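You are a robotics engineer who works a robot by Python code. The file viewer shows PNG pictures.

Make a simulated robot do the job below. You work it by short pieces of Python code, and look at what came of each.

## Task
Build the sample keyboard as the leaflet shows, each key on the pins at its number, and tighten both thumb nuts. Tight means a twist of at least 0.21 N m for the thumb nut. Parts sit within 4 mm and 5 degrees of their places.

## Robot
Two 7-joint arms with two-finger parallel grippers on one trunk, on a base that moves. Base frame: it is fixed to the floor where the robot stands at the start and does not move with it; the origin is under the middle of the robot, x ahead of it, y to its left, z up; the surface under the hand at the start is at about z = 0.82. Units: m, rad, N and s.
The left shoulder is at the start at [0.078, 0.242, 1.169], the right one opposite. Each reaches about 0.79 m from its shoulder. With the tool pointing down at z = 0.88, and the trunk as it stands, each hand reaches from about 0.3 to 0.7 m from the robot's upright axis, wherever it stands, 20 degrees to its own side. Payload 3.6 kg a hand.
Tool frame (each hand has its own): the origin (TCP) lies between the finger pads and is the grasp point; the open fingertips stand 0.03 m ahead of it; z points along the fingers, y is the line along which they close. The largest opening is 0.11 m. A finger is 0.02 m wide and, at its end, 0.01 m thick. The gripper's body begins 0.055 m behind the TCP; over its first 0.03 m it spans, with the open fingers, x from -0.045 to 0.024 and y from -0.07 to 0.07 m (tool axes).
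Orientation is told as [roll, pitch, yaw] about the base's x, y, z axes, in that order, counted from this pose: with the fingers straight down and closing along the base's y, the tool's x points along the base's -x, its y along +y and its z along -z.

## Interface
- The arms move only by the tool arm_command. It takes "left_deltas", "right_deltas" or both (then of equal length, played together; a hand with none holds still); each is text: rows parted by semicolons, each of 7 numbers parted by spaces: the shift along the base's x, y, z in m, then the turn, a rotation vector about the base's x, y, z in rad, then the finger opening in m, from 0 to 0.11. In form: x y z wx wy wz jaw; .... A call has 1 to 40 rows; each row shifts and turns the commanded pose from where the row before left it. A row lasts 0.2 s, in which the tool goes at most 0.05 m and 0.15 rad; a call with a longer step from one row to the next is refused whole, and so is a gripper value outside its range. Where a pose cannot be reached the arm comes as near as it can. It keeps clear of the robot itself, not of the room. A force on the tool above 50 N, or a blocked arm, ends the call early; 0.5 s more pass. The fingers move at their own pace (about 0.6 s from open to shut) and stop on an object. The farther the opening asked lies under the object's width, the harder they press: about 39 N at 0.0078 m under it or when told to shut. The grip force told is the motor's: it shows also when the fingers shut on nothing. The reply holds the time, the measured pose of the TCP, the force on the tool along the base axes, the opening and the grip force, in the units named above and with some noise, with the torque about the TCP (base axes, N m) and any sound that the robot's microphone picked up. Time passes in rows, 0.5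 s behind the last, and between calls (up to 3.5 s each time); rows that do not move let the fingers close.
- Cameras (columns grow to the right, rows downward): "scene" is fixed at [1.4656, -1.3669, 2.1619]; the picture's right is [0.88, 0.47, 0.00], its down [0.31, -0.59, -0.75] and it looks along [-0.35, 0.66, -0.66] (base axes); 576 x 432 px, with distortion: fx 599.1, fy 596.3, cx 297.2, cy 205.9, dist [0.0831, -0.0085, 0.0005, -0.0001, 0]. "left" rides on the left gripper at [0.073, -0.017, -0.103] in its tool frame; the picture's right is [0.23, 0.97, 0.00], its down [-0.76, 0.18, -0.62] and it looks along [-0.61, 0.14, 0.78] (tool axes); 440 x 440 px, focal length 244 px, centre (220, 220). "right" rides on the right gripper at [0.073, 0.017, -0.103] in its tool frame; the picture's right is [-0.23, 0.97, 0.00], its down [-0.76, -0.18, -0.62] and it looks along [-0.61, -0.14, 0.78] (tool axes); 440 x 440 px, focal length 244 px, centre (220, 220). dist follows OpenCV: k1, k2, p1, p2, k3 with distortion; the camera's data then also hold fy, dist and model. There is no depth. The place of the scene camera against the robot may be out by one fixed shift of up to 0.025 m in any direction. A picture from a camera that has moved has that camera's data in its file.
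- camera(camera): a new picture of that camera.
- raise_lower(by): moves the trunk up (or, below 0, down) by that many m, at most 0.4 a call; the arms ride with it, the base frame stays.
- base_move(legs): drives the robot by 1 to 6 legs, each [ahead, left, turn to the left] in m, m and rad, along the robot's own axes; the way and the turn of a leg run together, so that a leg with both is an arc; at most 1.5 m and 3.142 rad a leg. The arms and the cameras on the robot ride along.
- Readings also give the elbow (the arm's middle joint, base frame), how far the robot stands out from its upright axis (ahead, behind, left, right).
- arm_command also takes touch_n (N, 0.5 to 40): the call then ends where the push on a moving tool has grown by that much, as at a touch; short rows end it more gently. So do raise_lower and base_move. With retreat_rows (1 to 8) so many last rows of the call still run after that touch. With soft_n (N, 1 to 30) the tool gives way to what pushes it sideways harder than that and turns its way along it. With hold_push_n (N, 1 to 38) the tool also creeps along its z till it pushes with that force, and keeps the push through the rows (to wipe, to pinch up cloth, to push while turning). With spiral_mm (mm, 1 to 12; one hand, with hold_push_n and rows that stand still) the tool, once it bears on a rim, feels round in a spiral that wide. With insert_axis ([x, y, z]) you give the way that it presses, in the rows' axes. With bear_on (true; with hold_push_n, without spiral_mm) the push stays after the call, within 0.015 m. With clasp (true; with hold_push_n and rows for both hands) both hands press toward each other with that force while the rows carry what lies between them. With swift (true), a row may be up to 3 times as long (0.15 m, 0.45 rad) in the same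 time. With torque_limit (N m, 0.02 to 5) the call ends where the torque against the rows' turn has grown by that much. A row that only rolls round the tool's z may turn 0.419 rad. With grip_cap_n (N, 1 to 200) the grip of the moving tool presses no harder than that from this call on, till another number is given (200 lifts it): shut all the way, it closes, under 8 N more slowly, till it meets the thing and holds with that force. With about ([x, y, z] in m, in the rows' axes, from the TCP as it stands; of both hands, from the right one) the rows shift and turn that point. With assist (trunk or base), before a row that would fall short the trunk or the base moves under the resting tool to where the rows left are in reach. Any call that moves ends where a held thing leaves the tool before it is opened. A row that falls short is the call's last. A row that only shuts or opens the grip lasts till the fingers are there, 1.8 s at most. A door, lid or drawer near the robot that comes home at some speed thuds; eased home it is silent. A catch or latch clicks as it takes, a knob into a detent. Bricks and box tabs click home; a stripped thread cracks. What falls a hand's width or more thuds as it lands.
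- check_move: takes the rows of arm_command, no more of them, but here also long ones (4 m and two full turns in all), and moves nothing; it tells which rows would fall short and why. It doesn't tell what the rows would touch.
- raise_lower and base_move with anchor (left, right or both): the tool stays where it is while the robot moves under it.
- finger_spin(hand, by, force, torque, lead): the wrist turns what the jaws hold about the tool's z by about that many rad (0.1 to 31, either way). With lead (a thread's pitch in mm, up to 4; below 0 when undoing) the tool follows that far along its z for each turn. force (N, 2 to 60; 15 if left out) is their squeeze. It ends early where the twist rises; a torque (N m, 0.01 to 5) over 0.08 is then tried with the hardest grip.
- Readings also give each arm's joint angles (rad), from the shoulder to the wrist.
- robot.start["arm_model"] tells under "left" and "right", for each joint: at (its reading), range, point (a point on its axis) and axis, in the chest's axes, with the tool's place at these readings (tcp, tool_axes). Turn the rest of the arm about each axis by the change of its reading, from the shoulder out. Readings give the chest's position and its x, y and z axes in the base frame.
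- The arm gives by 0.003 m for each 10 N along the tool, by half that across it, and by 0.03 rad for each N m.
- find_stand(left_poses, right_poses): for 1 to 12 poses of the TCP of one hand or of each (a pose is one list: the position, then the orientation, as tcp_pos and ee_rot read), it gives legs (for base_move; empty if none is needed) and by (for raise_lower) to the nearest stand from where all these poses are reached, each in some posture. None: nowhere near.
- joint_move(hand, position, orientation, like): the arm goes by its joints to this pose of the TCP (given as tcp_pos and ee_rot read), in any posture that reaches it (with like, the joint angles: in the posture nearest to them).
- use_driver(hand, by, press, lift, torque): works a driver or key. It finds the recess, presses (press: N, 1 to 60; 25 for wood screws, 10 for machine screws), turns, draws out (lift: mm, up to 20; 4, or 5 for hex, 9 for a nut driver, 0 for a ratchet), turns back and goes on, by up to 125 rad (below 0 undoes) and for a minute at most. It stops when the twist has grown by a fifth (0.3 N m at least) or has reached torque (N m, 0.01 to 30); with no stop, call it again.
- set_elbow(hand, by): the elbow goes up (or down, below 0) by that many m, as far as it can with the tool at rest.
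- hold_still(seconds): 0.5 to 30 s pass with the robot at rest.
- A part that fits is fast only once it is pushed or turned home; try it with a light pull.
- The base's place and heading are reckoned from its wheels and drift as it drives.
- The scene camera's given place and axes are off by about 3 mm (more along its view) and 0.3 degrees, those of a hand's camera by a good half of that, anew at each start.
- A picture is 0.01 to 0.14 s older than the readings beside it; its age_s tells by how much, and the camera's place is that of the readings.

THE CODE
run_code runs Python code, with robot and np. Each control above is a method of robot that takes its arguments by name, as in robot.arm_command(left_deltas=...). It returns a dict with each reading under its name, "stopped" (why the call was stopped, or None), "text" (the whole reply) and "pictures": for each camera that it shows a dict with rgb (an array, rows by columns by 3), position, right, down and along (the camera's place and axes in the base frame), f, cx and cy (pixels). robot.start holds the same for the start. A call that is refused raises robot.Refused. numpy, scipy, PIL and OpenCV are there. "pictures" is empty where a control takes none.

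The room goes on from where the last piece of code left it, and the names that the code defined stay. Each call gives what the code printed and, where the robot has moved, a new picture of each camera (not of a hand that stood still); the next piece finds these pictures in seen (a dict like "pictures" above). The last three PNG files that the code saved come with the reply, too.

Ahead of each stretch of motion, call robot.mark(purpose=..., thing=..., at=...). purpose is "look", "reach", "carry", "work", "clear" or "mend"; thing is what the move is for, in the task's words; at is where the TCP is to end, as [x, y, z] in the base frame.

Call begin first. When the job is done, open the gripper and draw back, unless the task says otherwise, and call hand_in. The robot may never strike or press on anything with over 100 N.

Request:
begin()

```text
The code runs in /workdir/runs/start0.
time_s: 0.0
left_tcp_pos: [0.4412, 0.3545, 1.1883]
left_ee_rot: [0.0, 0.001, 0.002]
left_wrist_force: [-0.6, -0.3, -0.2]
left_torque: [0.01, -0.03, -0.01]
left_finger_gap: 0.1102
left_finger_force: 0.0
left_joint angles: [2.578, 1.049, -1.998, 1.73, 2.861, -2.304, 1.494]
left_elbow: [0.2031, 0.5011, 1.2934]
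right_tcp_pos: [0.4384, -0.0614, 1.1538]
right_ee_rot: [0.0, 0.002, 0.0]
right_wrist_force: [-0.4, -0.7, 0.5]
right_torque: [0.01, 0.02, 0.01]
right_finger_gap: 0.1101
right_finger_force: 0.0
right_joint angles: [2.279, 0.382, -1.689, 1.703, -1.693, 1.95, -2.48]
right_elbow: [0.3353, -0.3296, 1.3218]
trunk travel left (down, up): [-0.285, 0.478]
robot x, y, heading: [0.0015, 0.0006, -0.004]
stands out: [0.497, 0.27, 0.572, 0.392]
chest position: [0.0589, -0.0001, 1.1708]
chest axes: [[0.9868, 0.0, -0.1619], [0.0, 1.0, -0.0001], [0.1619, 0.0001, 0.9868]]
at 0 s; pictures: scene, right, left
```

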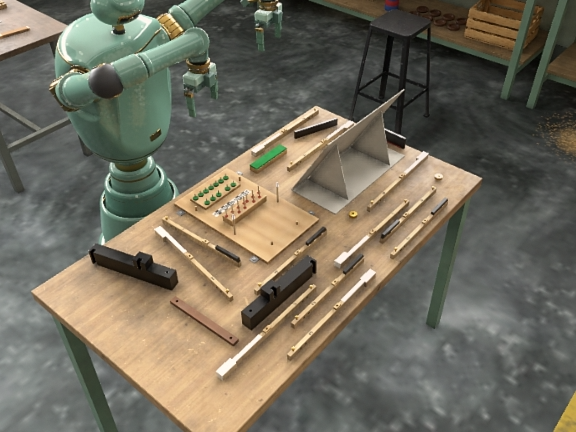

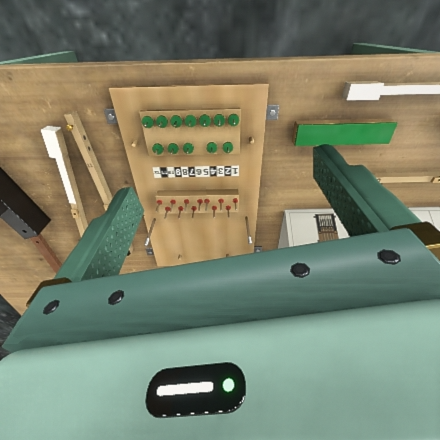

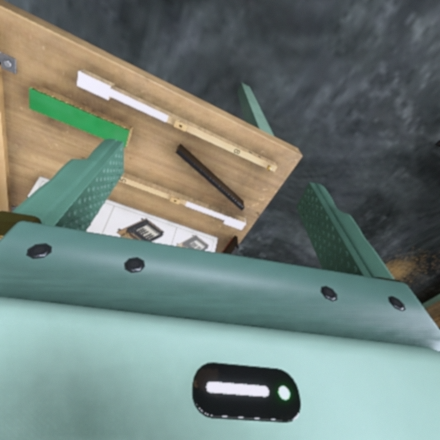

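```python
from PIL import Image
import cv2, json
print(robot.start.keys())
print(robot.start['text'])
print(robot.start['arm_model'])
for k,p in robot.start['pictures'].items():
    print(k,{a:(b if a!='rgb' else b.shape) for a,b in p.items()})
def up(img,box=None,s=3,name='a.png'):
    im=Image.fromarray(img)
    if box: im=im.crop(box)
    im=im.resize((int(im.width*s),int(im.height*s)),Image.LANCZOS); im.save(name)
P=robot.start['pictures']
up(P['scene']['rgb'],(20,80,500,432),3,'s.png')
up(P['right']['rgb'],(0,40,440,330),3,'r.png')
up(P['left']['rgb'],(0,0,330,290),3,'l.png')
```

```text
dict_keys(['stopped', 'text', 'time_s', 'left_tcp_pos', 'left_ee_rot', 'left_wrist_force', 'left_torque', 'left_finger_gap', 'left_finger_force', 'left_joint angles', 'left_elbow', 'right_tcp_pos', 'right_ee_rot', 'right_wrist_force', 'right_torque', 'right_finger_gap', 'right_finger_force', 'right_joint angles', 'right_elbow', 'trunk travel left (down, up)', 'robot x, y, heading', 'stands out', 'chest position', 'chest axes', 'pictures', 'arm_model'])
time_s: 0.0
left_tcp_pos: [0.4412, 0.3545, 1.1883]
left_ee_rot: [0.0, 0.001, 0.002]
left_wrist_force: [-0.6, -0.3, -0.2]
left_torque: [0.01, -0.03, -0.01]
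left_finger_gap: 0.1102
left_finger_force: 0.0
left_joint angles: [2.578, 1.049, -1.998, 1.73, 2.861, -2.304, 1.494]
left_elbow: [0.2031, 0.5011, 1.2934]
right_tcp_pos: [0.4384, -0.0614, 1.1538]
right_ee_rot: [0.0, 0.002, 0.0]
right_wrist_force: [-0.4, -0.7, 0.5]
right_torque: [0.01, 0.02, 0.01]
right_finger_gap: 0.1101
right_finger_force: 0.0
right_joint angles: [2.279, 0.382, -1.689, 1.703, -1.693, 1.95, -2.48]
right_elbow: [0.3353, -0.3296, 1.3218]
trunk travel left (down, up): [-0.285, 0.478]
robot x, y, heading: [0.0015, 0.0006, -0.004]
stands out: [0.497, 0.27, 0.572, 0.392]
chest position: [0.0589, -0.0001, 1.1708]
chest axes: [[0.9868, 0.0, -0.1619], [0.0, 1.0, -0.0001], [0.1619, 0.0001, 0.9868]]
{'left': {'at': [2.57768, 1.04929, -1.99788, 1.7298, 2.8599, -2.30349, 1.494], 'range': [[-1.15192, 2.96706], [-0.40143, 2.56563], [-2.56563, 2.56563], [0.03491, 2.51327], [-2.86234, 2.86234], [-2.86234, 2.86234], [-3.00197, 3.00197]], 'point': [[0.0193, 0.1735, 0.0002], [0.0193, 0.2416, 0.0002], [0.0442, 0.3227, 0.0397], [0.1248, 0.4988, 0.1447], [0.2024, 0.4678, 0.1933], [0.3434, 0.3532, 0.2665], [0.3523, 0.3532, 0.2122]], 'axis': [[0.0, -1.0, -0.0001], [-0.8454, -0.0001, 0.5341], [-0.2661, -0.867, -0.4213], [0.5777, 0.2064, -0.7897], [-0.7198, 0.5851, -0.3736], [-0.9332, -0.0678, 0.3529], [-0.1629, 0.0, 0.9867]], 'slides': [False, False, False, False, False, False, False], 'tcp': [0.3743, 0.3532, 0.079], 'tool_axes': [[-0.9867, -0.0016, -0.1629], [-0.0016, 1.0, -0.0003], [0.1629, 0.0, -0.9867]]}, 'right': {'at': [2.27957, 0.38223, -1.68983, 1.70292, -1.69314, 1.94936, -2.48046], 'range': [[-1.15192, 2.96706], [-0.40143, 2.56563], [-2.56563, 2.56563], [0.03491, 2.51327], [-2.86234, 2.86234], [-2.86234, 2.86234], [-3.00197, 3.00197]], 'point': [[0.0193, -0.1738, 0.0002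], [0.0193, -0.2419, 0.0002], [0.0852, -0.2768, 0.0567], [0.2494, -0.3314, 0.1931], [0.2954, -0.25, 0.2176], [0.3468, -0.0615, 0.2314], [0.3557, -0.0615, 0.1771]], 'axis': [[0.0, -1.0, -0.0001], [0.6514, 0.0001, -0.7588], [0.704, -0.3731, 0.6043], [-0.6131, 0.1101, 0.7823], [0.2626, 0.9623, 0.0704], [-0.4443, 0.6833, -0.5794], [0.1614, 0.0001, -0.9869]], 'slides': [False, False, False, False, False, False, False], 'tcp': [0.3775, -0.0615, 0.0439], 'tool_axes': [[-0.9869, -0.0003, -0.1614], [-0.0004, 1.0, 0.0], [0.1614, 0.0001, -0.9869]]}}
scene {'position': array([ 1.4656, -1.3669,  2.1619]), 'right': array([0.8829, 0.4697, 0.    ]), 'down': array([ 0.3119, -0.5863, -0.7477]), 'along': array([-0.3512,  0.6601, -0.6641]), 'f': 599.1, 'cx': 297.2, 'cy': 205.9, 'fy': 596.3, 'dist': array([ 0.0831, -0.0085,  0.0005, -0.0001,  0.    ]), 'model': 'radial', 'age_s': 0.083, 'rgb': (432, 576, 3)}
right {'position': array([ 0.3663, -0.0436,  1.2576]), 'right': array([2.279e-01, 9.737e-01, 1.000e-04]), 'down': array([ 0.7619, -0.1784,  0.6226]), 'along': array([ 0.6062, -0.1418, -0.7826]), 'f': 243.5, 'cx': 220.0, 'cy': 220.0, 'age_s': 0.096, 'rgb': (440, 440, 3)}
left {'position': array([0.3698, 0.3385, 1.2928]), 'right': array([-2.283e-01,  9.736e-01, -3.000e-04]), 'down': array([0.7607, 0.1786, 0.624 ]), 'along': array([ 0.6076,  0.1423, -0.7814]), 'f': 243.5, 'cx': 220.0, 'cy': 220.0, 'age_s': 0.086, 'rgb': (440, 440, 3)}
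at 0 s; pictures: s.png, r.png, l.png
```

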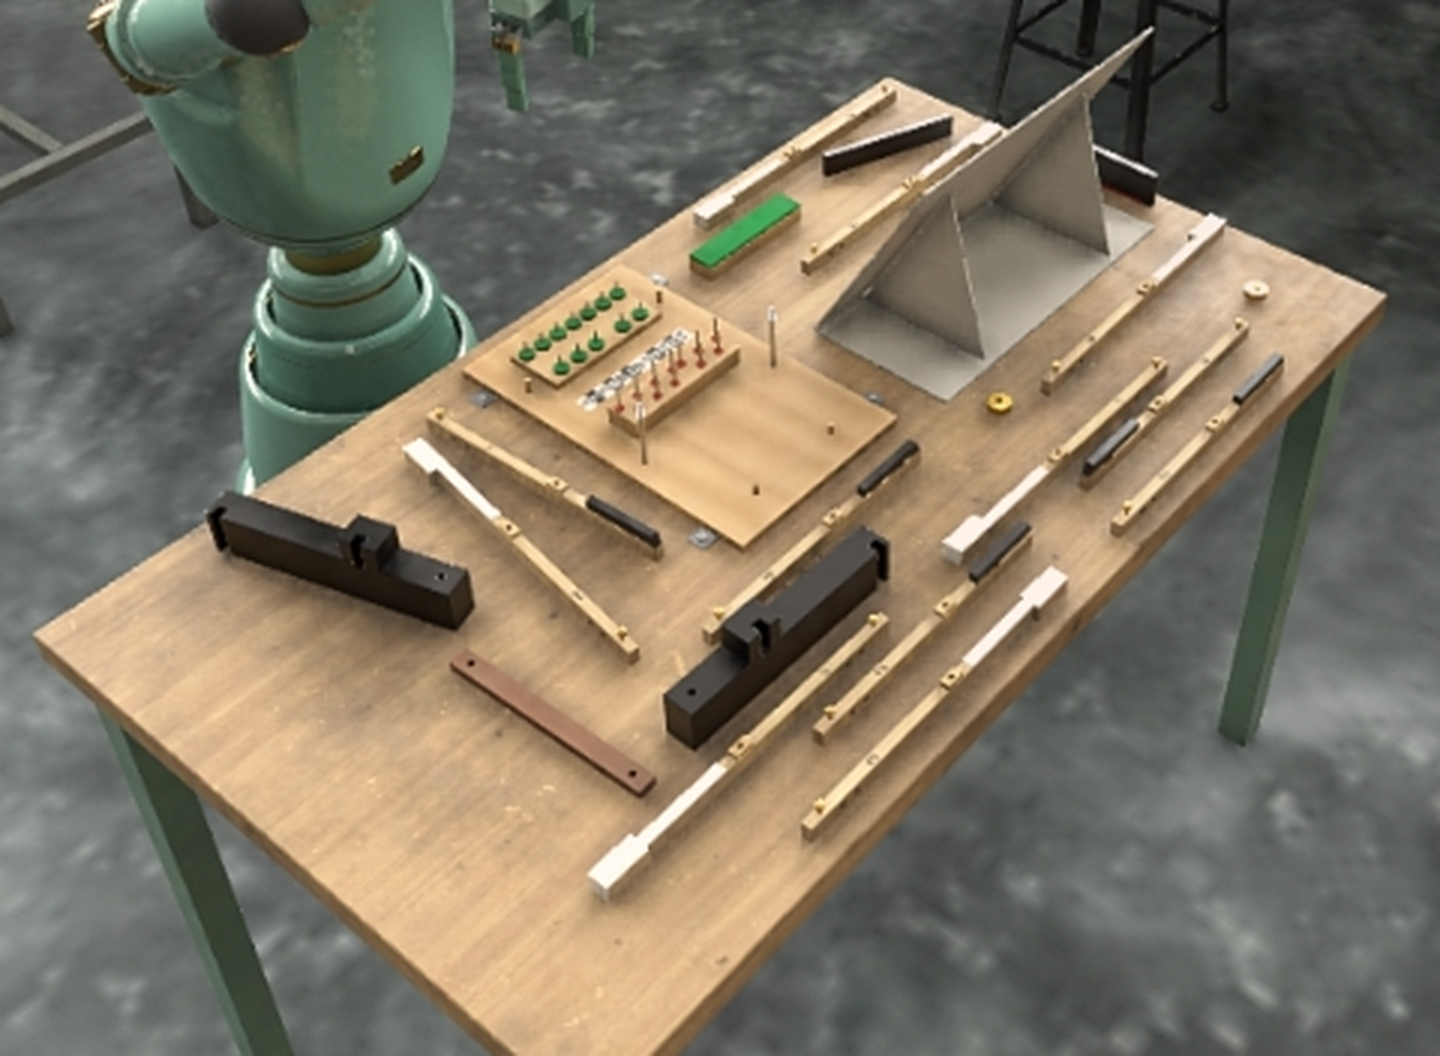

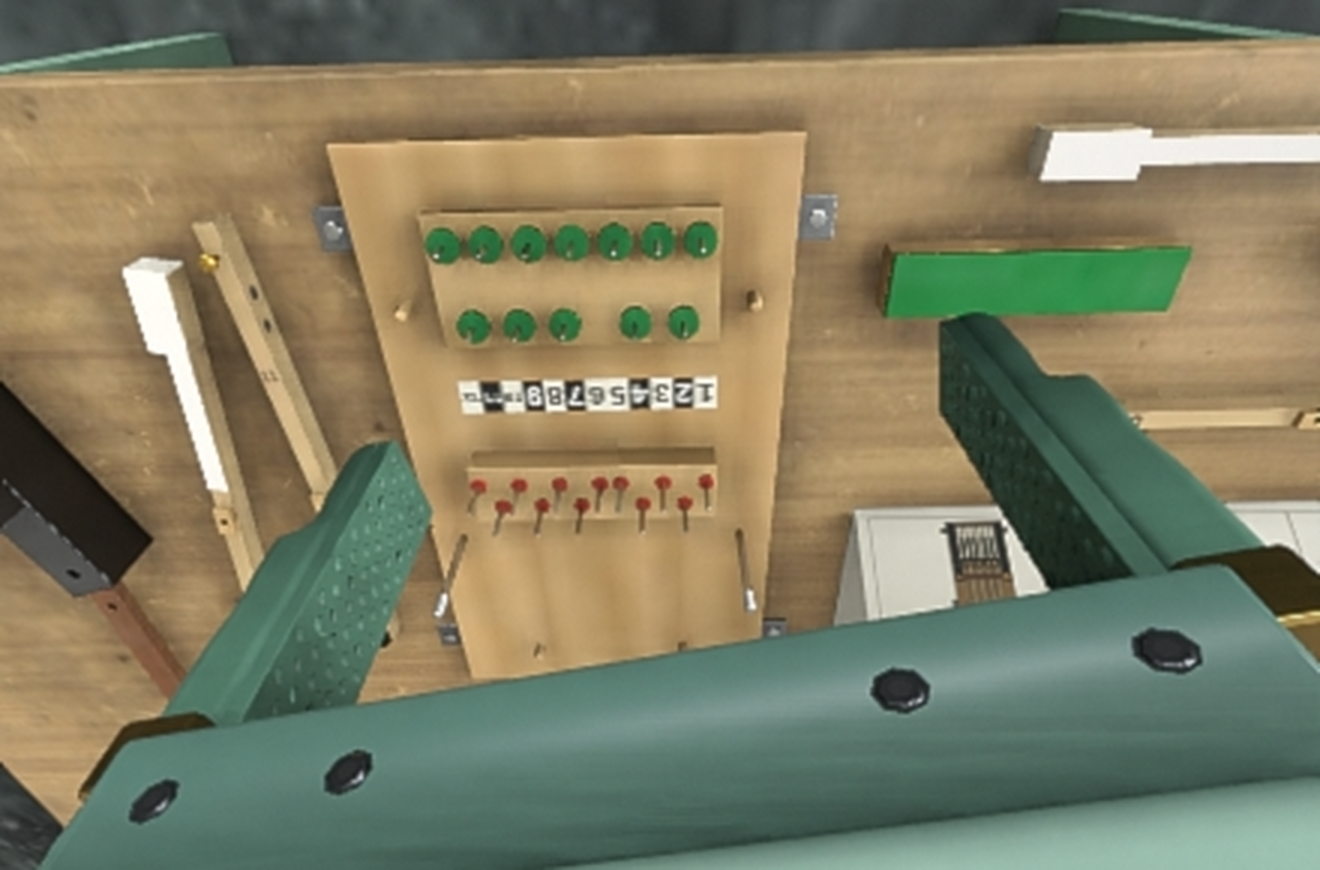

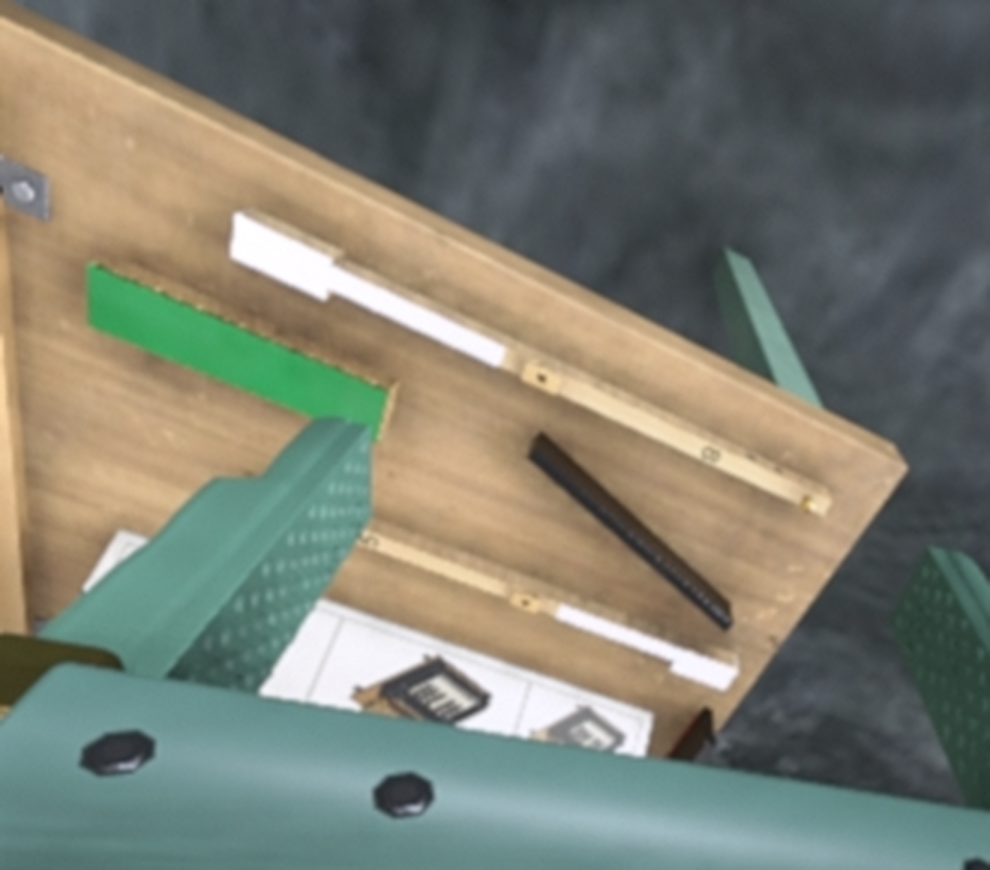

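```python
from scipy.spatial.transform import Rotation as Rot
from PIL import ImageDraw
def proj(c,X):
    X=np.atleast_2d(np.asarray(X,float)); d=X-c['position']
    x=d@c['right']; y=d@c['down']; z=d@c['along']
    x=x/z; y=y/z
    if 'dist' in c:
        k1,k2,p1,p2,k3=c['dist']; r2=x*x+y*y
        g=1+k1*r2+k2*r2*r2+k3*r2**3
        x,y=x*g+2*p1*x*y+p2*(r2+2*x*x), y*g+p1*(r2+2*y*y)+2*p2*x*y
    uv=np.stack([c['f']*x+c['cx'], c.get('fy',c['f'])*y+c['cy']],1)
    uv[z<=0]=-1e4
    return uv
def ray(c,u,v):
    x=(u-c['cx'])/c['f']; y=(v-c['cy'])/c.get('fy',c['f'])
    if 'dist' in c:
        x,y=cv2.undistortPoints(np.array([[[x,y]]],float),np.eye(3),np.array(c['dist']))[0,0]
    d=x*c['right']+y*c['down']+c['along']; return d/np.linalg.norm(d)
def hit(c,u,v,z):
    d=ray(c,u,v); return c['position']+d*(z-c['position'][2])/d[2]
def tri(obs):
    A=np.zeros((3,3)); b=np.zeros(3)
    for c,u,v in obs:
        d=ray(c,u,v); M=np.eye(3)-np.outer(d,d); A+=M; b+=M@c['position']
    X=np.linalg.solve(A,b)
    return X,[np.round(proj(c,X)[0]-[u,v],1) for c,u,v in obs]
def ortho(c,z,xr,yr,res=0.001,name='o.png',grid=0.05,img=None,marks=None):
    # up = +x, left = +y
    xs=np.arange(xr[1],xr[0],-res); ys=np.arange(yr[1],yr[0],-res)
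    X,Y=np.meshgrid(xs,ys,indexing='ij')
    uv=proj(c,np.stack([X.ravel(),Y.ravel(),np.full(X.size,z)],1)).astype(np.float32)
    o=cv2.remap(c['rgb'] if img is None else img,uv[:,0].reshape(X.shape),uv[:,1].reshape(X.shape),cv2.INTER_CUBIC)
    if name is None: return o
    im=Image.fromarray(o); d=ImageDraw.Draw(im,'RGBA')
    if grid:
        for x in np.arange(np.ceil(xr[0]/grid)*grid,xr[1],grid):
            r=(xr[1]-x)/res; d.line([(0,r),(im.width,r)],fill=(0,255,255,70)); d.text((2,r),'%.3f'%x,fill=(255,255,0))
        for y in np.arange(np.ceil(yr[0]/grid)*grid,yr[1],grid):
            r=(yr[1]-y)/res; d.line([(r,0),(r,im.height)],fill=(0,255,255,70)); d.text((r+2,2),'%.3f'%y,fill=(255,255,0))
    for m in (marks or []):
        u=(yr[1]-m[1])/res; v=(xr[1]-m[0])/res
        d.line([(u-5,v),(u+5,v)],fill=(255,0,255)); d.line([(u,v-5),(u,v+5)],fill=(255,0,255))
    im.save(name); return o
def stack(cam,n=8):
    ps=[robot.camera(camera=cam)['pictures'][cam] for i in range(n)]
    c=dict(ps[-1]); c['rgb']=np.mean([p['rgb'].astype(float) for p in ps],0).round().astype(np.uint8)
    for k in ['position','right','down','along']: c[k]=np.mean([p[k] for p in ps],0)
    return c
S0=stack('scene'); R0=stack('right'); L0=stack('left')
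ortho(S0,0.83,(0.25,1.1),(-0.8,0.7),0.001,'s.png')
ortho(R0,0.83,(0.25,0.9),(-0.55,0.4),0.0008,'r.png')
ortho(L0,0.83,(0.25,0.9),(-0.05,0.7),0.0008,'l.png')
print(robot.camera(camera='scene')['text'])
```

```text
taken
at 0 s; pictures: s.png, r.png, l.png
```

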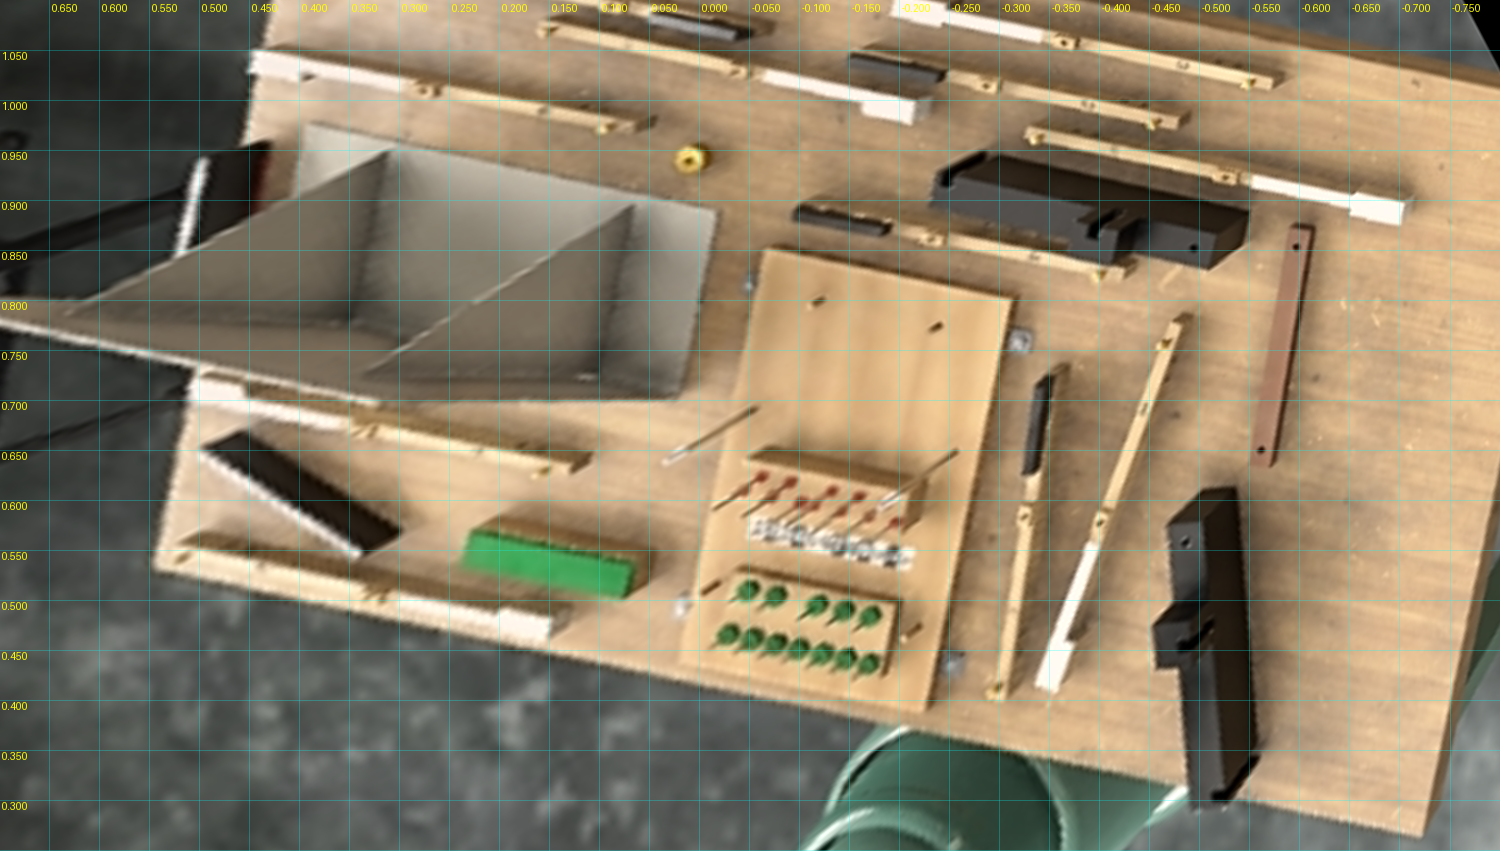

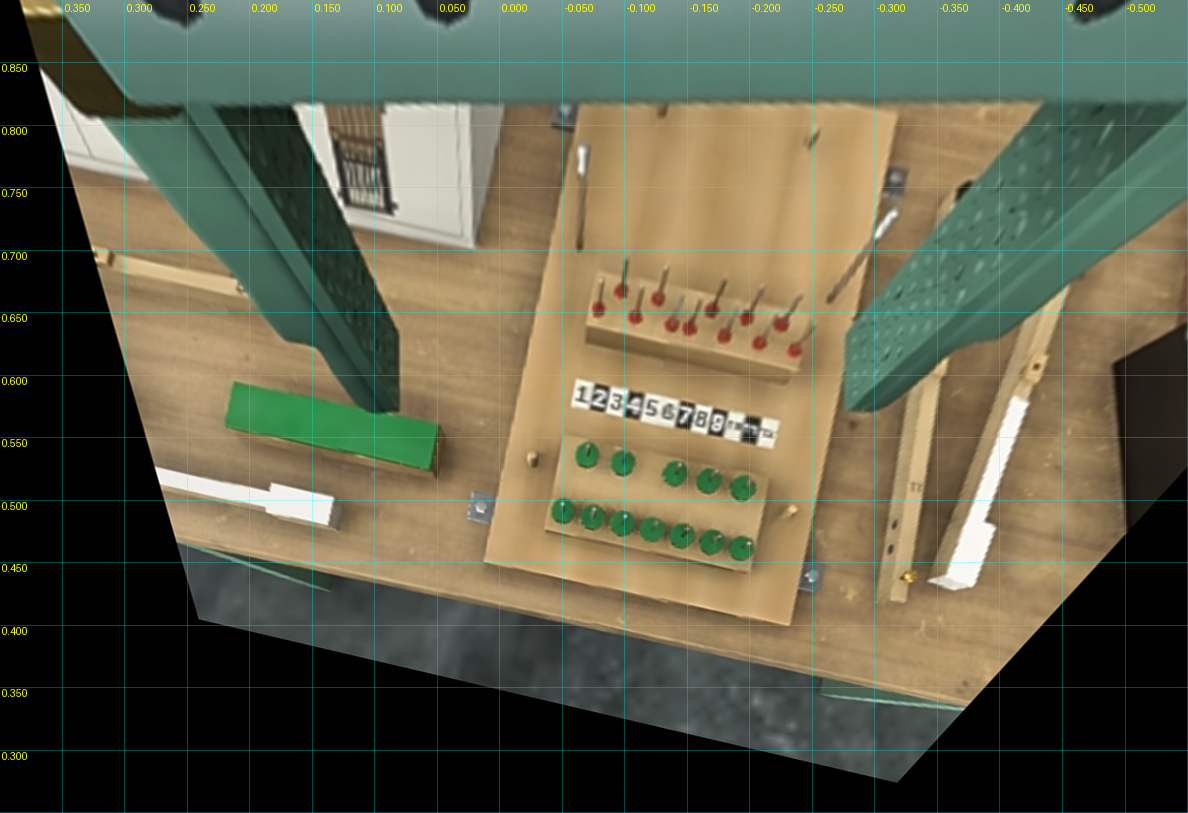

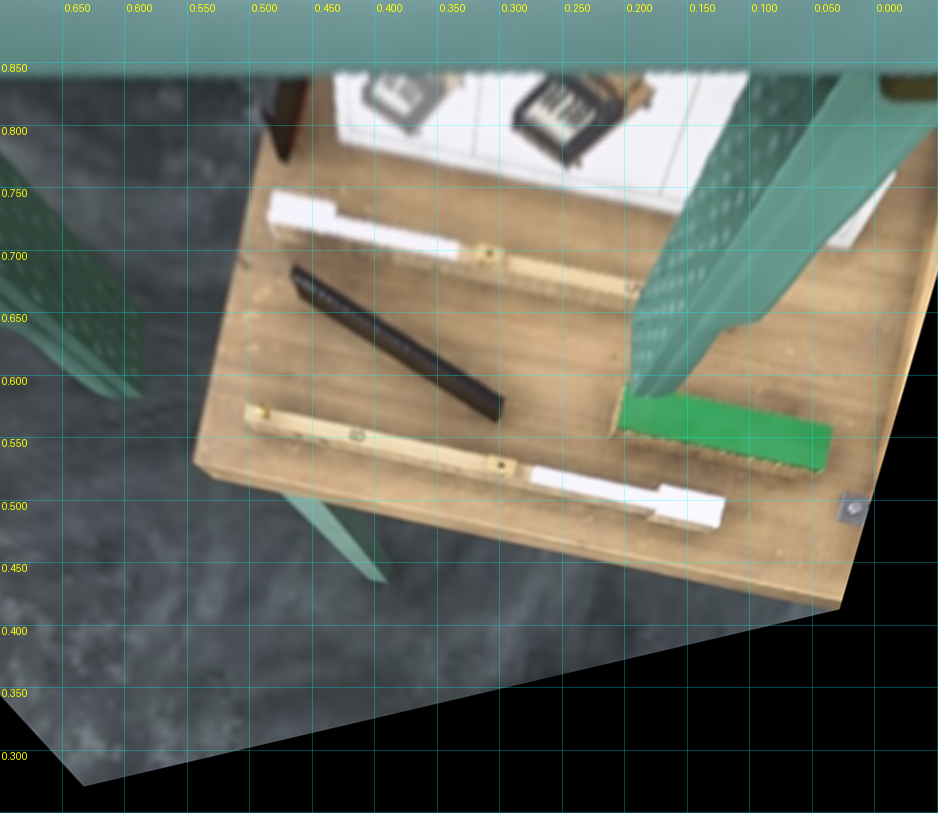

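```python
def upg(img,box,s,name,step=10):
    im=Image.fromarray(img).crop(box)
    im=im.resize((int(im.width*s),int(im.height*s)),Image.BICUBIC)
    d=ImageDraw.Draw(im,'RGBA')
    if step:
        for x in range(int(np.ceil(box[0]/step)*step),box[2],step):
            X=(x-box[0]+0.5)*s; d.line([(X,0),(X,8)],fill=(255,255,0)); d.text((X+2,8),str(x),fill=(255,255,0))
        for y in range(int(np.ceil(box[1]/step)*step),box[3],step):
            Y=(y-box[1]+0.5)*s; d.line([(0,Y),(8,Y)],fill=(255,255,0)); d.text((10,Y-5),str(y),fill=(255,255,0))
    im.save(name)
upg(S0['rgb'],(270,80,490,250),6,'a.png')
upg(S0['rgb'],(200,200,420,390),6,'b.png')
upg(S0['rgb'],(80,160,320,350),6,'c.png')
for n,(u,v) in dict(fr=(31.5,291.5),fl=(316,105.5),bl=(482,178)).items(): print(n,hit(S0,u,v,0.82))
```

```text
fr [ 0.25870995 -0.71704639  0.82      ]
fl [0.52871233 0.56020421 0.82      ]
bl [1.26208658 0.40521026 0.82      ]
at 0 s; pictures: a.png, b.png, c.png
```

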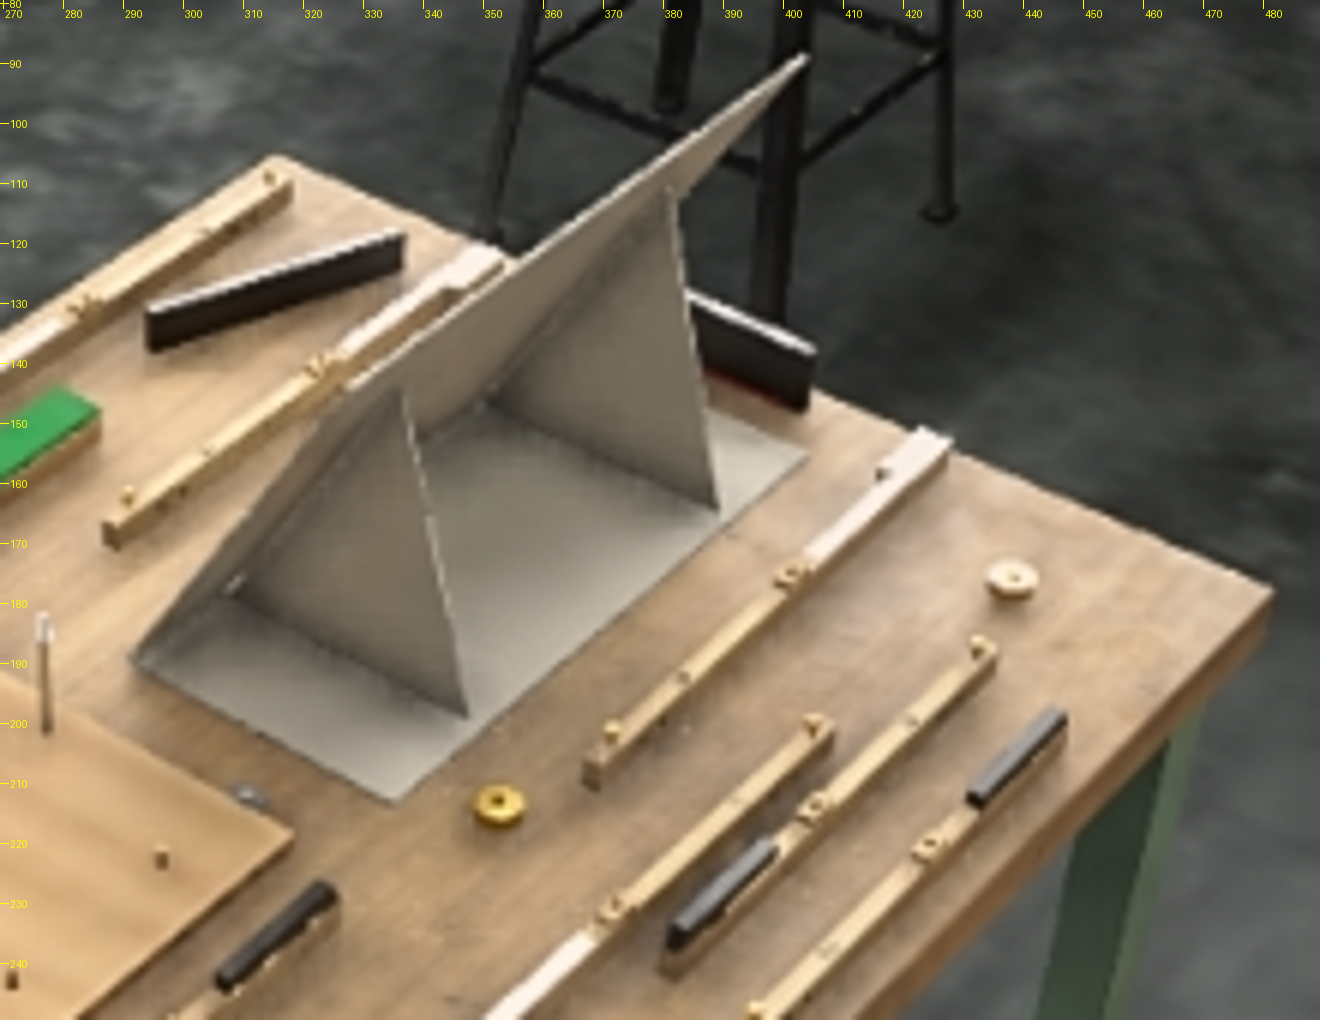

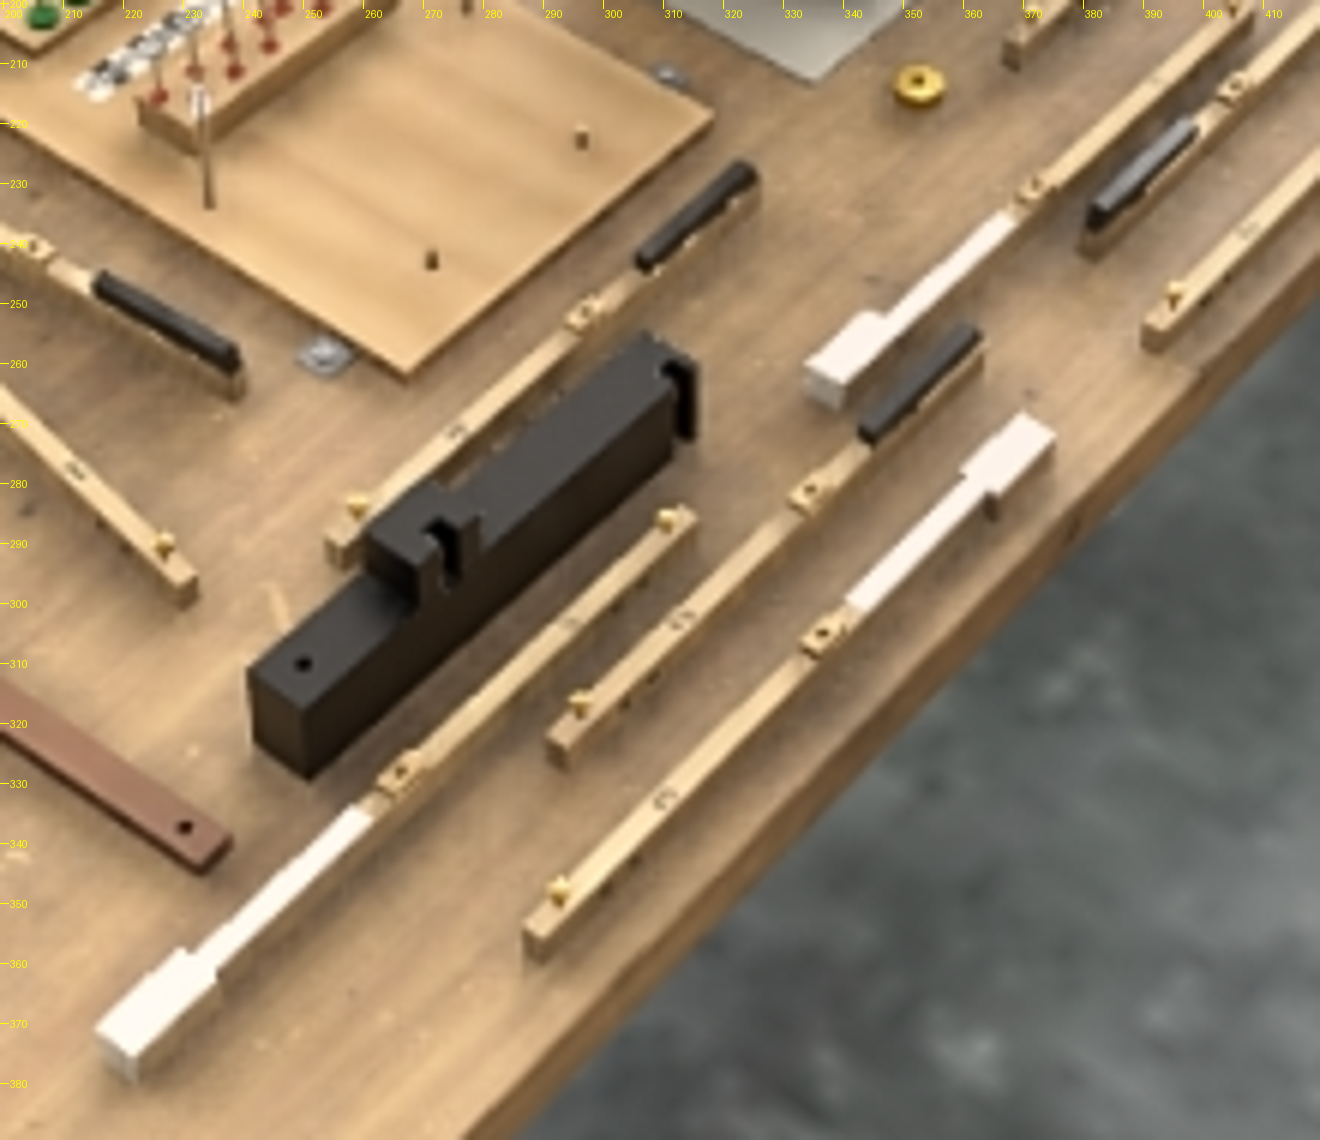

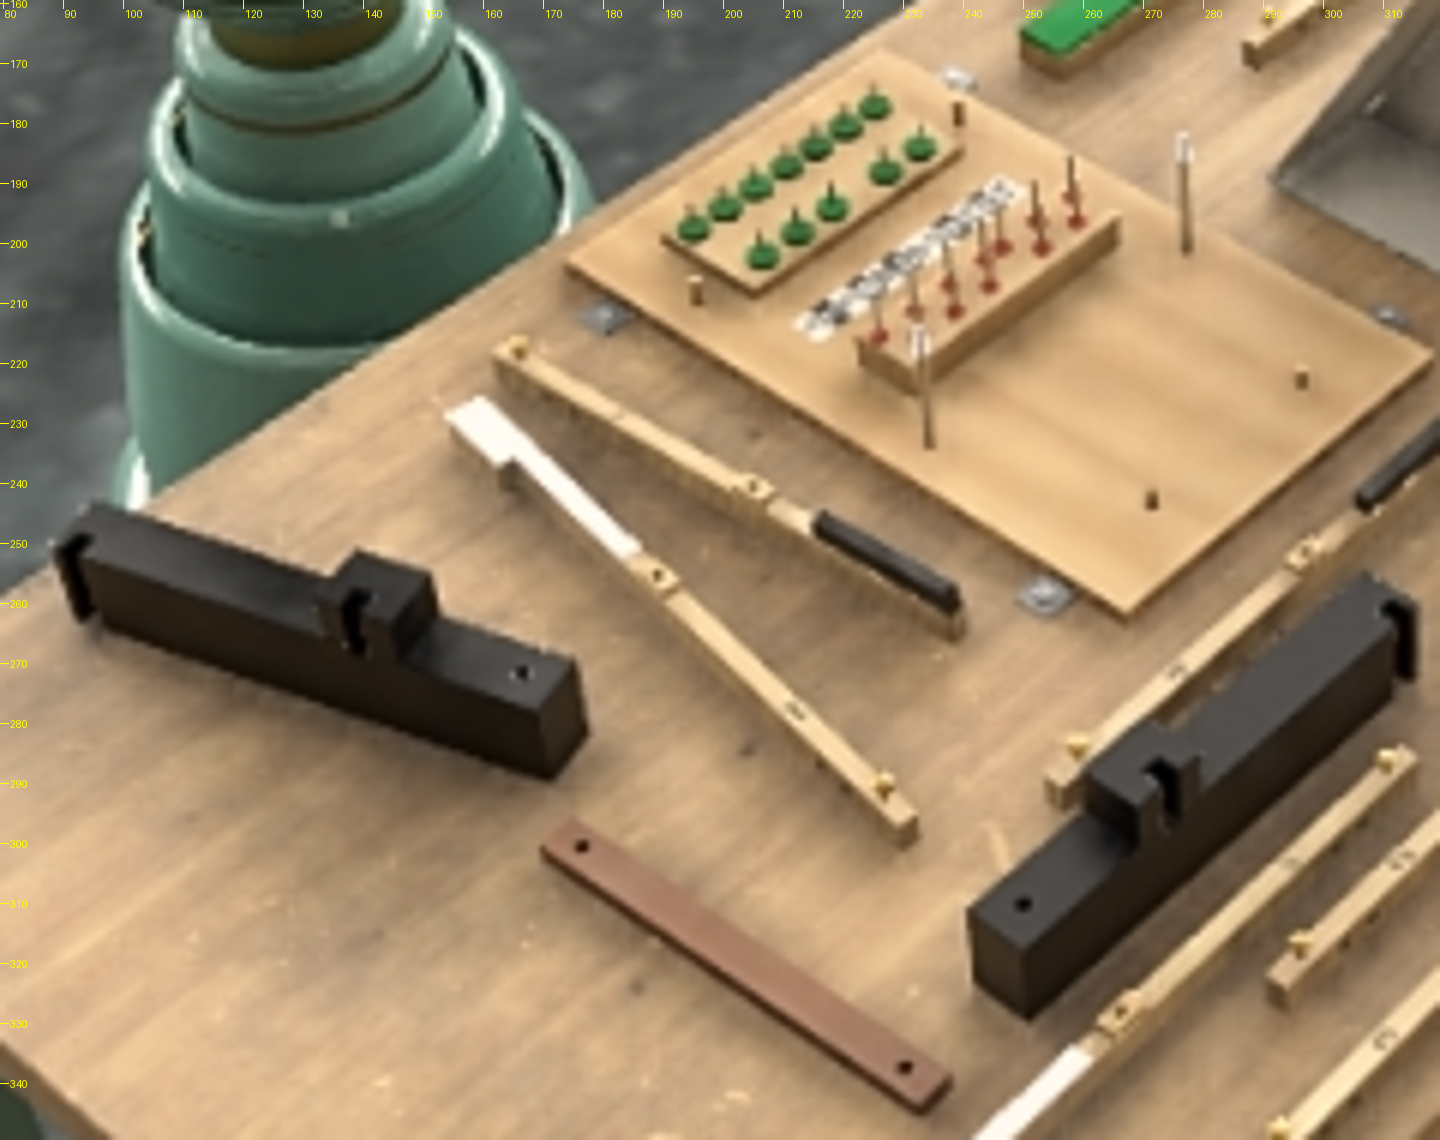

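```python
th=-0.2075
U=np.array([np.cos(th),np.sin(th),0]); V=np.array([-np.sin(th),np.cos(th),0]); Z=np.array([0,0,1.])
b0=hit(S0,291.5,189.5,0.82); b1=hit(S0,335,213.3,0.82); b2=hit(S0,404,155.5,0.82)
print(b0,b1,b2,np.linalg.norm(b1-b0),np.linalg.norm(b2-b1), np.arctan2(*(b1-b0)[1::-1]))
def hitplane(c,u,v,p,n):
    d=ray(c,u,v); return c['position']+d*((p-c['position'])@n)/(d@n)
t0=hitplane(S0,328,144,b0,V); t1=hitplane(S0,404,89,b2,V); print(t0,t1,(t0-b0)@U,np.linalg.norm(t0-b0))
O=np.array([0.42,-0.11,0.0])
def T2B(u,v,z=0): return O+u*U+v*V+z*Z
def B2T(p): p=np.asarray(p)-O; return np.array([p@U,p@V,p[2]])
def orthoT(c,z,ur,vr,res=0.001,name='o.png',grid=0.05,marks=None):
    us=np.arange(ur[1],ur[0],-res); vs=np.arange(vr[1],vr[0],-res)
    A,B=np.meshgrid(us,vs,indexing='ij')
    uv=proj(c,O+A.ravel()[:,None]*U+B.ravel()[:,None]*V+z*Z).astype(np.float32)
    o=cv2.remap(c['rgb'],uv[:,0].reshape(A.shape),uv[:,1].reshape(A.shape),cv2.INTER_CUBIC)
    if name is None: return o
    im=Image.fromarray(o); d=ImageDraw.Draw(im,'RGBA')
    if grid:
        for x in np.arange(np.ceil(ur[0]/grid)*grid,ur[1],grid):
            r=(ur[1]-x)/res; d.line([(0,r),(im.width,r)],fill=(0,255,255,60)); d.text((2,r),'%.3f'%x,fill=(255,255,0))
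        for y in np.arange(np.ceil(vr[0]/grid)*grid,vr[1],grid):
            r=(vr[1]-y)/res; d.line([(r,0),(r,im.height)],fill=(0,255,255,60)); d.text((r+2,2),'%.3f'%y,fill=(255,255,0))
    for m in (marks or []):
        u=(vr[1]-m[1])/res; v=(ur[1]-m[0])/res
        d.line([(u-5,v),(u+5,v)],fill=(255,0,255)); d.line([(u,v-5),(u,v+5)],fill=(255,0,255))
    im.save(name); return o
orthoT(S0,0.84,(-0.1,0.8),(-0.7,0.75),0.001,'s.png');
for p in ([0.9,-0.3,0.85],[1.1,0.1,0.85],[0.95,-0.1,0.85],[1.15,0.2,0.85]):
    print(p,robot.find_stand(right_poses=[p+[0,0,1.36]])['text'])
```

```text
[0.69787755 0.03384261 0.82      ] [ 0.88441219 -0.00690684  0.82      ] [0.97317274 0.40342703 0.82      ] 0.1909337289753823 0.4198241585820687 -0.21507630890279503
[0.84367629 0.00314757 1.08327174] [0.93594008 0.41126563 1.08739164] 0.14899482009376339 0.3025086232033089
[0.9, -0.3, 0.85] legs: [[0.3, -0.075, 0.0], [0.0, 0.0, 0.262]]
by: 0.0
[1.1, 0.1, 0.85] legs: [[0.825, 0.675, 0.0]]
by: 0.0
[0.95, -0.1, 0.85] legs: [[0.3, 0.075, 0.0], [0.0, 0.0, 0.524]]
by: 0.0
[1.15, 0.2, 0.85] legs: [[0.75, 0.75, 0.0]]
by: 0.0
at 0 s; pictures: scene, s.png
```

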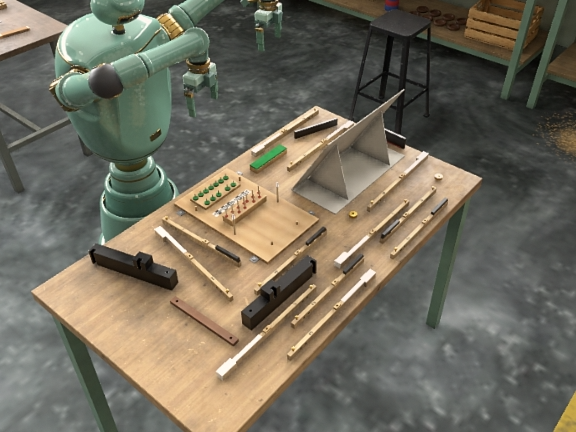

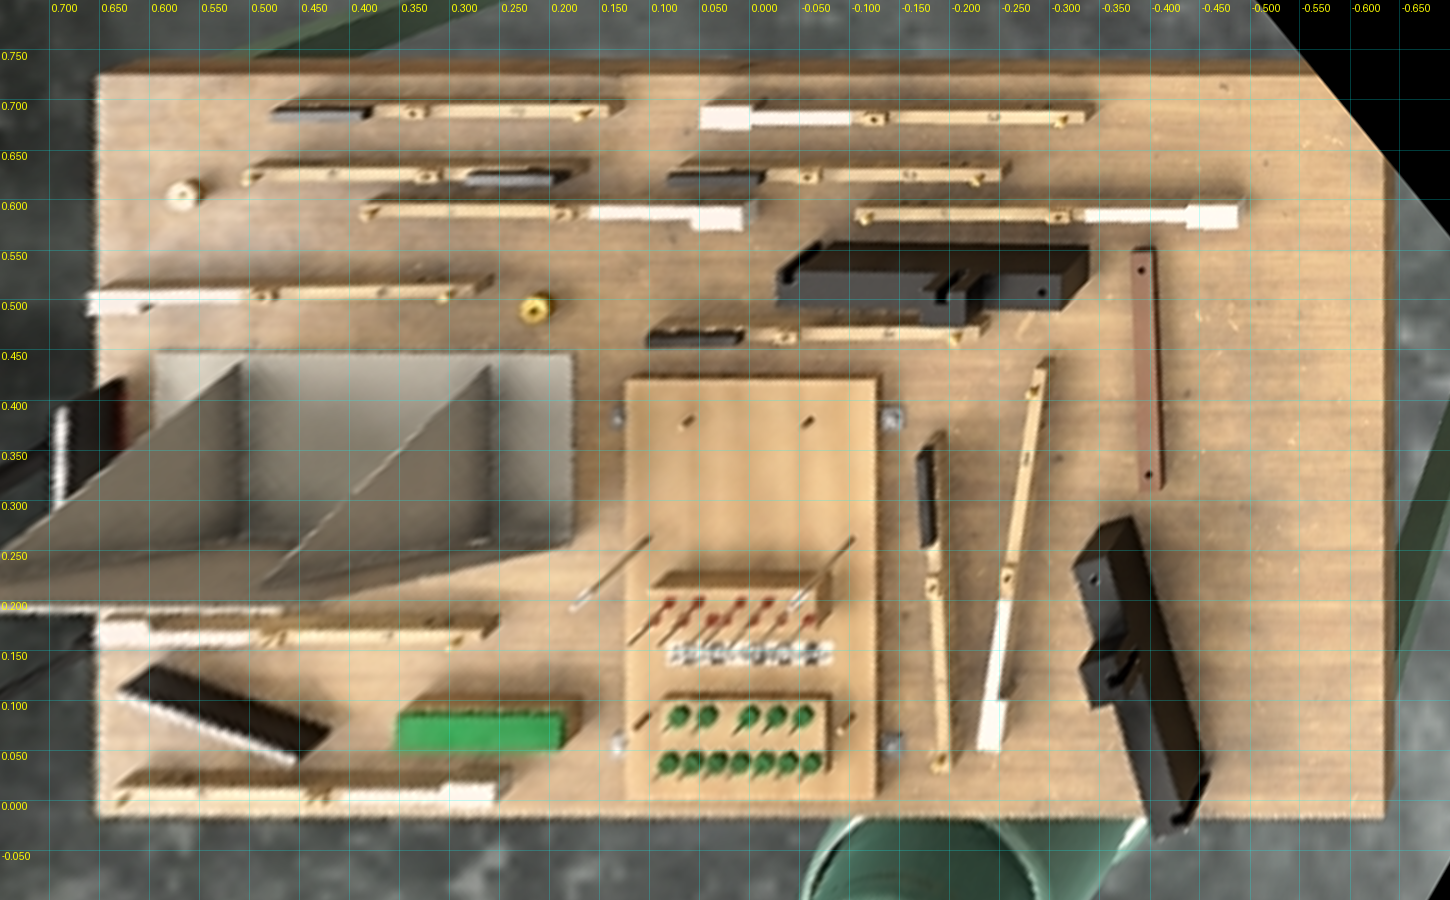

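```python
from scipy.optimize import minimize, least_squares
R00=np.diag([-1.,1,-1])
def e2R(e): return Rot.from_euler('xyz',e).as_matrix()@R00
def R2e(R): return Rot.from_matrix(R@R00.T).as_euler('xyz')
ST=dict(robot.start)
def upd(r):
    for k,v in r.items():
        if k!='pictures': ST[k]=v
    return r
def pose(h): return np.array(ST[h+'_tcp_pos'],float), e2R(ST[h+'_ee_rot'])
CAM={}
for h,c in (('left',L0),('right',R0)):
    p,R=pose(h)
    CAM[h]={'position':R.T@(c['position']-p),**{k:R.T@c[k] for k in ('right','down','along')}}
    print(h,{k:np.round(v,4) for k,v in CAM[h].items()})
def vcam(h,p,R):
    c=CAM[h]; return {'position':p+R@c['position'],**{k:R@c[k] for k in ('right','down','along')},'f':243.5,'cx':220.,'cy':220.}
mL=np.ones((440,440),np.uint8)
cv2.fillPoly(mL,[np.array([(0,208),(16,208),(68,158),(86,156),(103,136),(127,140),(125,182),(90,230),(330,262),(295,210),(309,180),(324,182),(338,210),(354,214),(395,272),(440,276),(440,440),(0,440)])],0)
mR=mL[:,::-1].copy()
MASK={'left':mL,'right':mR}
DT={h:cv2.distanceTransform(np.pad(m,1),cv2.DIST_L2,3)[1:-1,1:-1] for h,m in MASK.items()}
lb0=b0+np.array([0.003,-0.012,0]); lup=(t0-b0)/np.linalg.norm(t0-b0); ln=np.cross(lup,V); 
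if ln[2]<0: ln=-ln
print(lup,ln)
g=np.array([lb0+a*0.42*V+b*0.3*lup for a in np.linspace(0.02,.98,15) for b in np.linspace(0.02,.98,11)])
def score(x,h):
    p=x[:3]; R=e2R(x[3:]); c=vcam(h,p,R); uv=proj(c,g)
    ui=np.clip(uv,0,439).astype(int); vis=(DT[h][ui[:,1],ui[:,0]]>2)&(uv.min(1)>0)&(uv.max(1)<440)
    G=uv.reshape(15,11,2); a=np.linalg.norm(np.diff(G,axis=0),axis=2); b=np.linalg.norm(np.diff(G,axis=1),axis=2)
    return vis.mean(), min(a.min()/0.0288,b.min()/0.0288), (a.mean()+b.mean())/2/0.0288
rng=np.random.default_rng(0)
for h in ('left','right'):
    best=None
    x=np.array([0.58,0.27,1.1,0,-0.8,-0.2]); f=lambda x:(lambda s:s[0]*3000+s[1]*0.6+s[2]*0.4)(score(x,h))
    fx=f(x)
    for i in range(6000):
        y=x+rng.normal(size=6)*[.01,.01,.01,.03,.03,.03]*rng.choice([.3,1,2]); fy=f(y)
        if fy>fx: x,fx=y,fy
    print(h,x.round(3),score(x,h))
    globals()['look_'+h]=x
```

```text
left {'position': array([ 0.0715, -0.0159, -0.1044]), 'right': array([2.264e-01, 9.741e-01, 5.000e-04]), 'down': array([-0.7604,  0.1771, -0.6248]), 'along': array([-0.6087,  0.1411,  0.7808])}
right {'position': array([ 0.0723,  0.0178, -0.1037]), 'right': array([-2.279e-01,  9.737e-01, -6.000e-04]), 'down': array([-0.7607, -0.1784, -0.6241]), 'along': array([-0.6078, -0.1418,  0.7814])}
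[ 0.48196554 -0.10146833  0.870295  ] [-0.85162631  0.17929311  0.49253082]
left [ 0.695  0.157  1.164  0.075 -0.382 -0.444] (np.float64(0.9757575757575757), np.float64(743.1812954750112), np.float64(751.5109732987697))
right [ 0.734  0.313  1.16  -0.095 -0.374  0.039] (np.float64(0.9696969696969697), np.float64(760.4052405136398), np.float64(763.9051208464901))
at 0 s; pictures: none, as the robot has not moved
```

```python
from scipy.spatial.transform import Slerp
def fmt(rows): return '; '.join(' '.join('%.5f'%v for v in r) for r in rows)
def path_rows(p0,R0_,j0,wps,vmax=0.04,wmax=0.13,blend=0.03,n=None,ease=True):
    """wps: list of (p,R,jaw). returns rows along a corner-rounded path"""
    Ps=[np.array(p0,float)];Rs=[R0_];Js=[j0]
    for p,R,j in wps:
        Ps.append(np.array(p,float) if p is not None else Ps[-1]); Rs.append(R if R is not None else Rs[-1]); Js.append(j if j is not None else Js[-1])
    d=[max(np.linalg.norm(Ps[i+1]-Ps[i])/vmax,Rot.from_matrix(Rs[i+1]@Rs[i].T).magnitude()/wmax,1e-3) for i in range(len(Ps)-1)]
    s=np.concatenate([[0],np.cumsum(d)]); tot=s[-1]
    N=n or max(1,int(np.ceil(tot+(1.0 if ease and tot>2 else 0))))
    if ease and N>=3:
        w=np.ones(N); w[0]=w[-1]=0.5
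    else: w=np.ones(N)
    t=np.concatenate([[0],np.cumsum(w)/w.sum()*tot]); t[-1]=tot
    sl=Slerp(s,Rot.from_matrix(np.array(Rs)))
    Pa=np.array(Ps)
    def PP(x): return np.array([np.interp(x,s,Pa[:,k]) for k in range(3)])
    pts=[]
    for i,x in enumerate(t):
        hw=min(blend/vmax,x,tot-x)
        pts.append(np.mean([PP(x+q) for q in np.linspace(-hw,hw,9)],0))
    RR=sl(np.clip(t,0,tot))
    rows=[]
    for i in range(N):
        rows.append([*(pts[i+1]-pts[i]),*(RR[i+1]*RR[i].inv()).as_rotvec(),float(np.clip(np.interp(t[i+1],s,Js),0,0.11))])
    return rows
JAW={'left':0.11,'right':0.11}
def brief(r,h):
    print(h,'t',r.get('time_s'),'pos',r[h+'_tcp_pos'],'rot',r[h+'_ee_rot'],'F',r[h+'_wrist_force'],'T',r[h+'_torque'],'gap',r[h+'_finger_gap'],'grip',r[h+'_finger_force'],'stopped:',r['stopped'])
    ex=[l for l in r['text'].split('\n') if not any(l.startswith(k) for k in ('time_s','left_','right_','trunk travel','robot x','stands out','chest '))]
    if ex: print('   ',' | '.join(ex))
def send(h,rows,quiet=False,**kw):
    for i in range(0,len(rows),40):
        r=upd(robot.arm_command(**{h+'_deltas':fmt(rows[i:i+40])},**kw))
        if r['stopped']: break
    JAW[h]=rows[-1][6]
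    if not quiet: brief(r,h)
    return r
def check(h,wps,**kw):
    p,R=pose(h); rows=path_rows(p,R,JAW[h],wps,**kw)
    r=robot.check_move(**{h+'_deltas':fmt(rows)}); print(len(rows),'rows:',r['text']); return r
def go(h,wps,vmax=0.04,wmax=0.13,blend=0.03,n=None,ease=True,quiet=False,**kw):
    p,R=pose(h); return send(h,path_rows(p,R,JAW[h],wps,vmax,wmax,blend,n,ease),quiet,**kw)
x=look_left
check('left',[(x[:3],e2R(x[3:]),0.11)])
```

```text
10 rows: every row is in reach
at 0 s; pictures: scene
```

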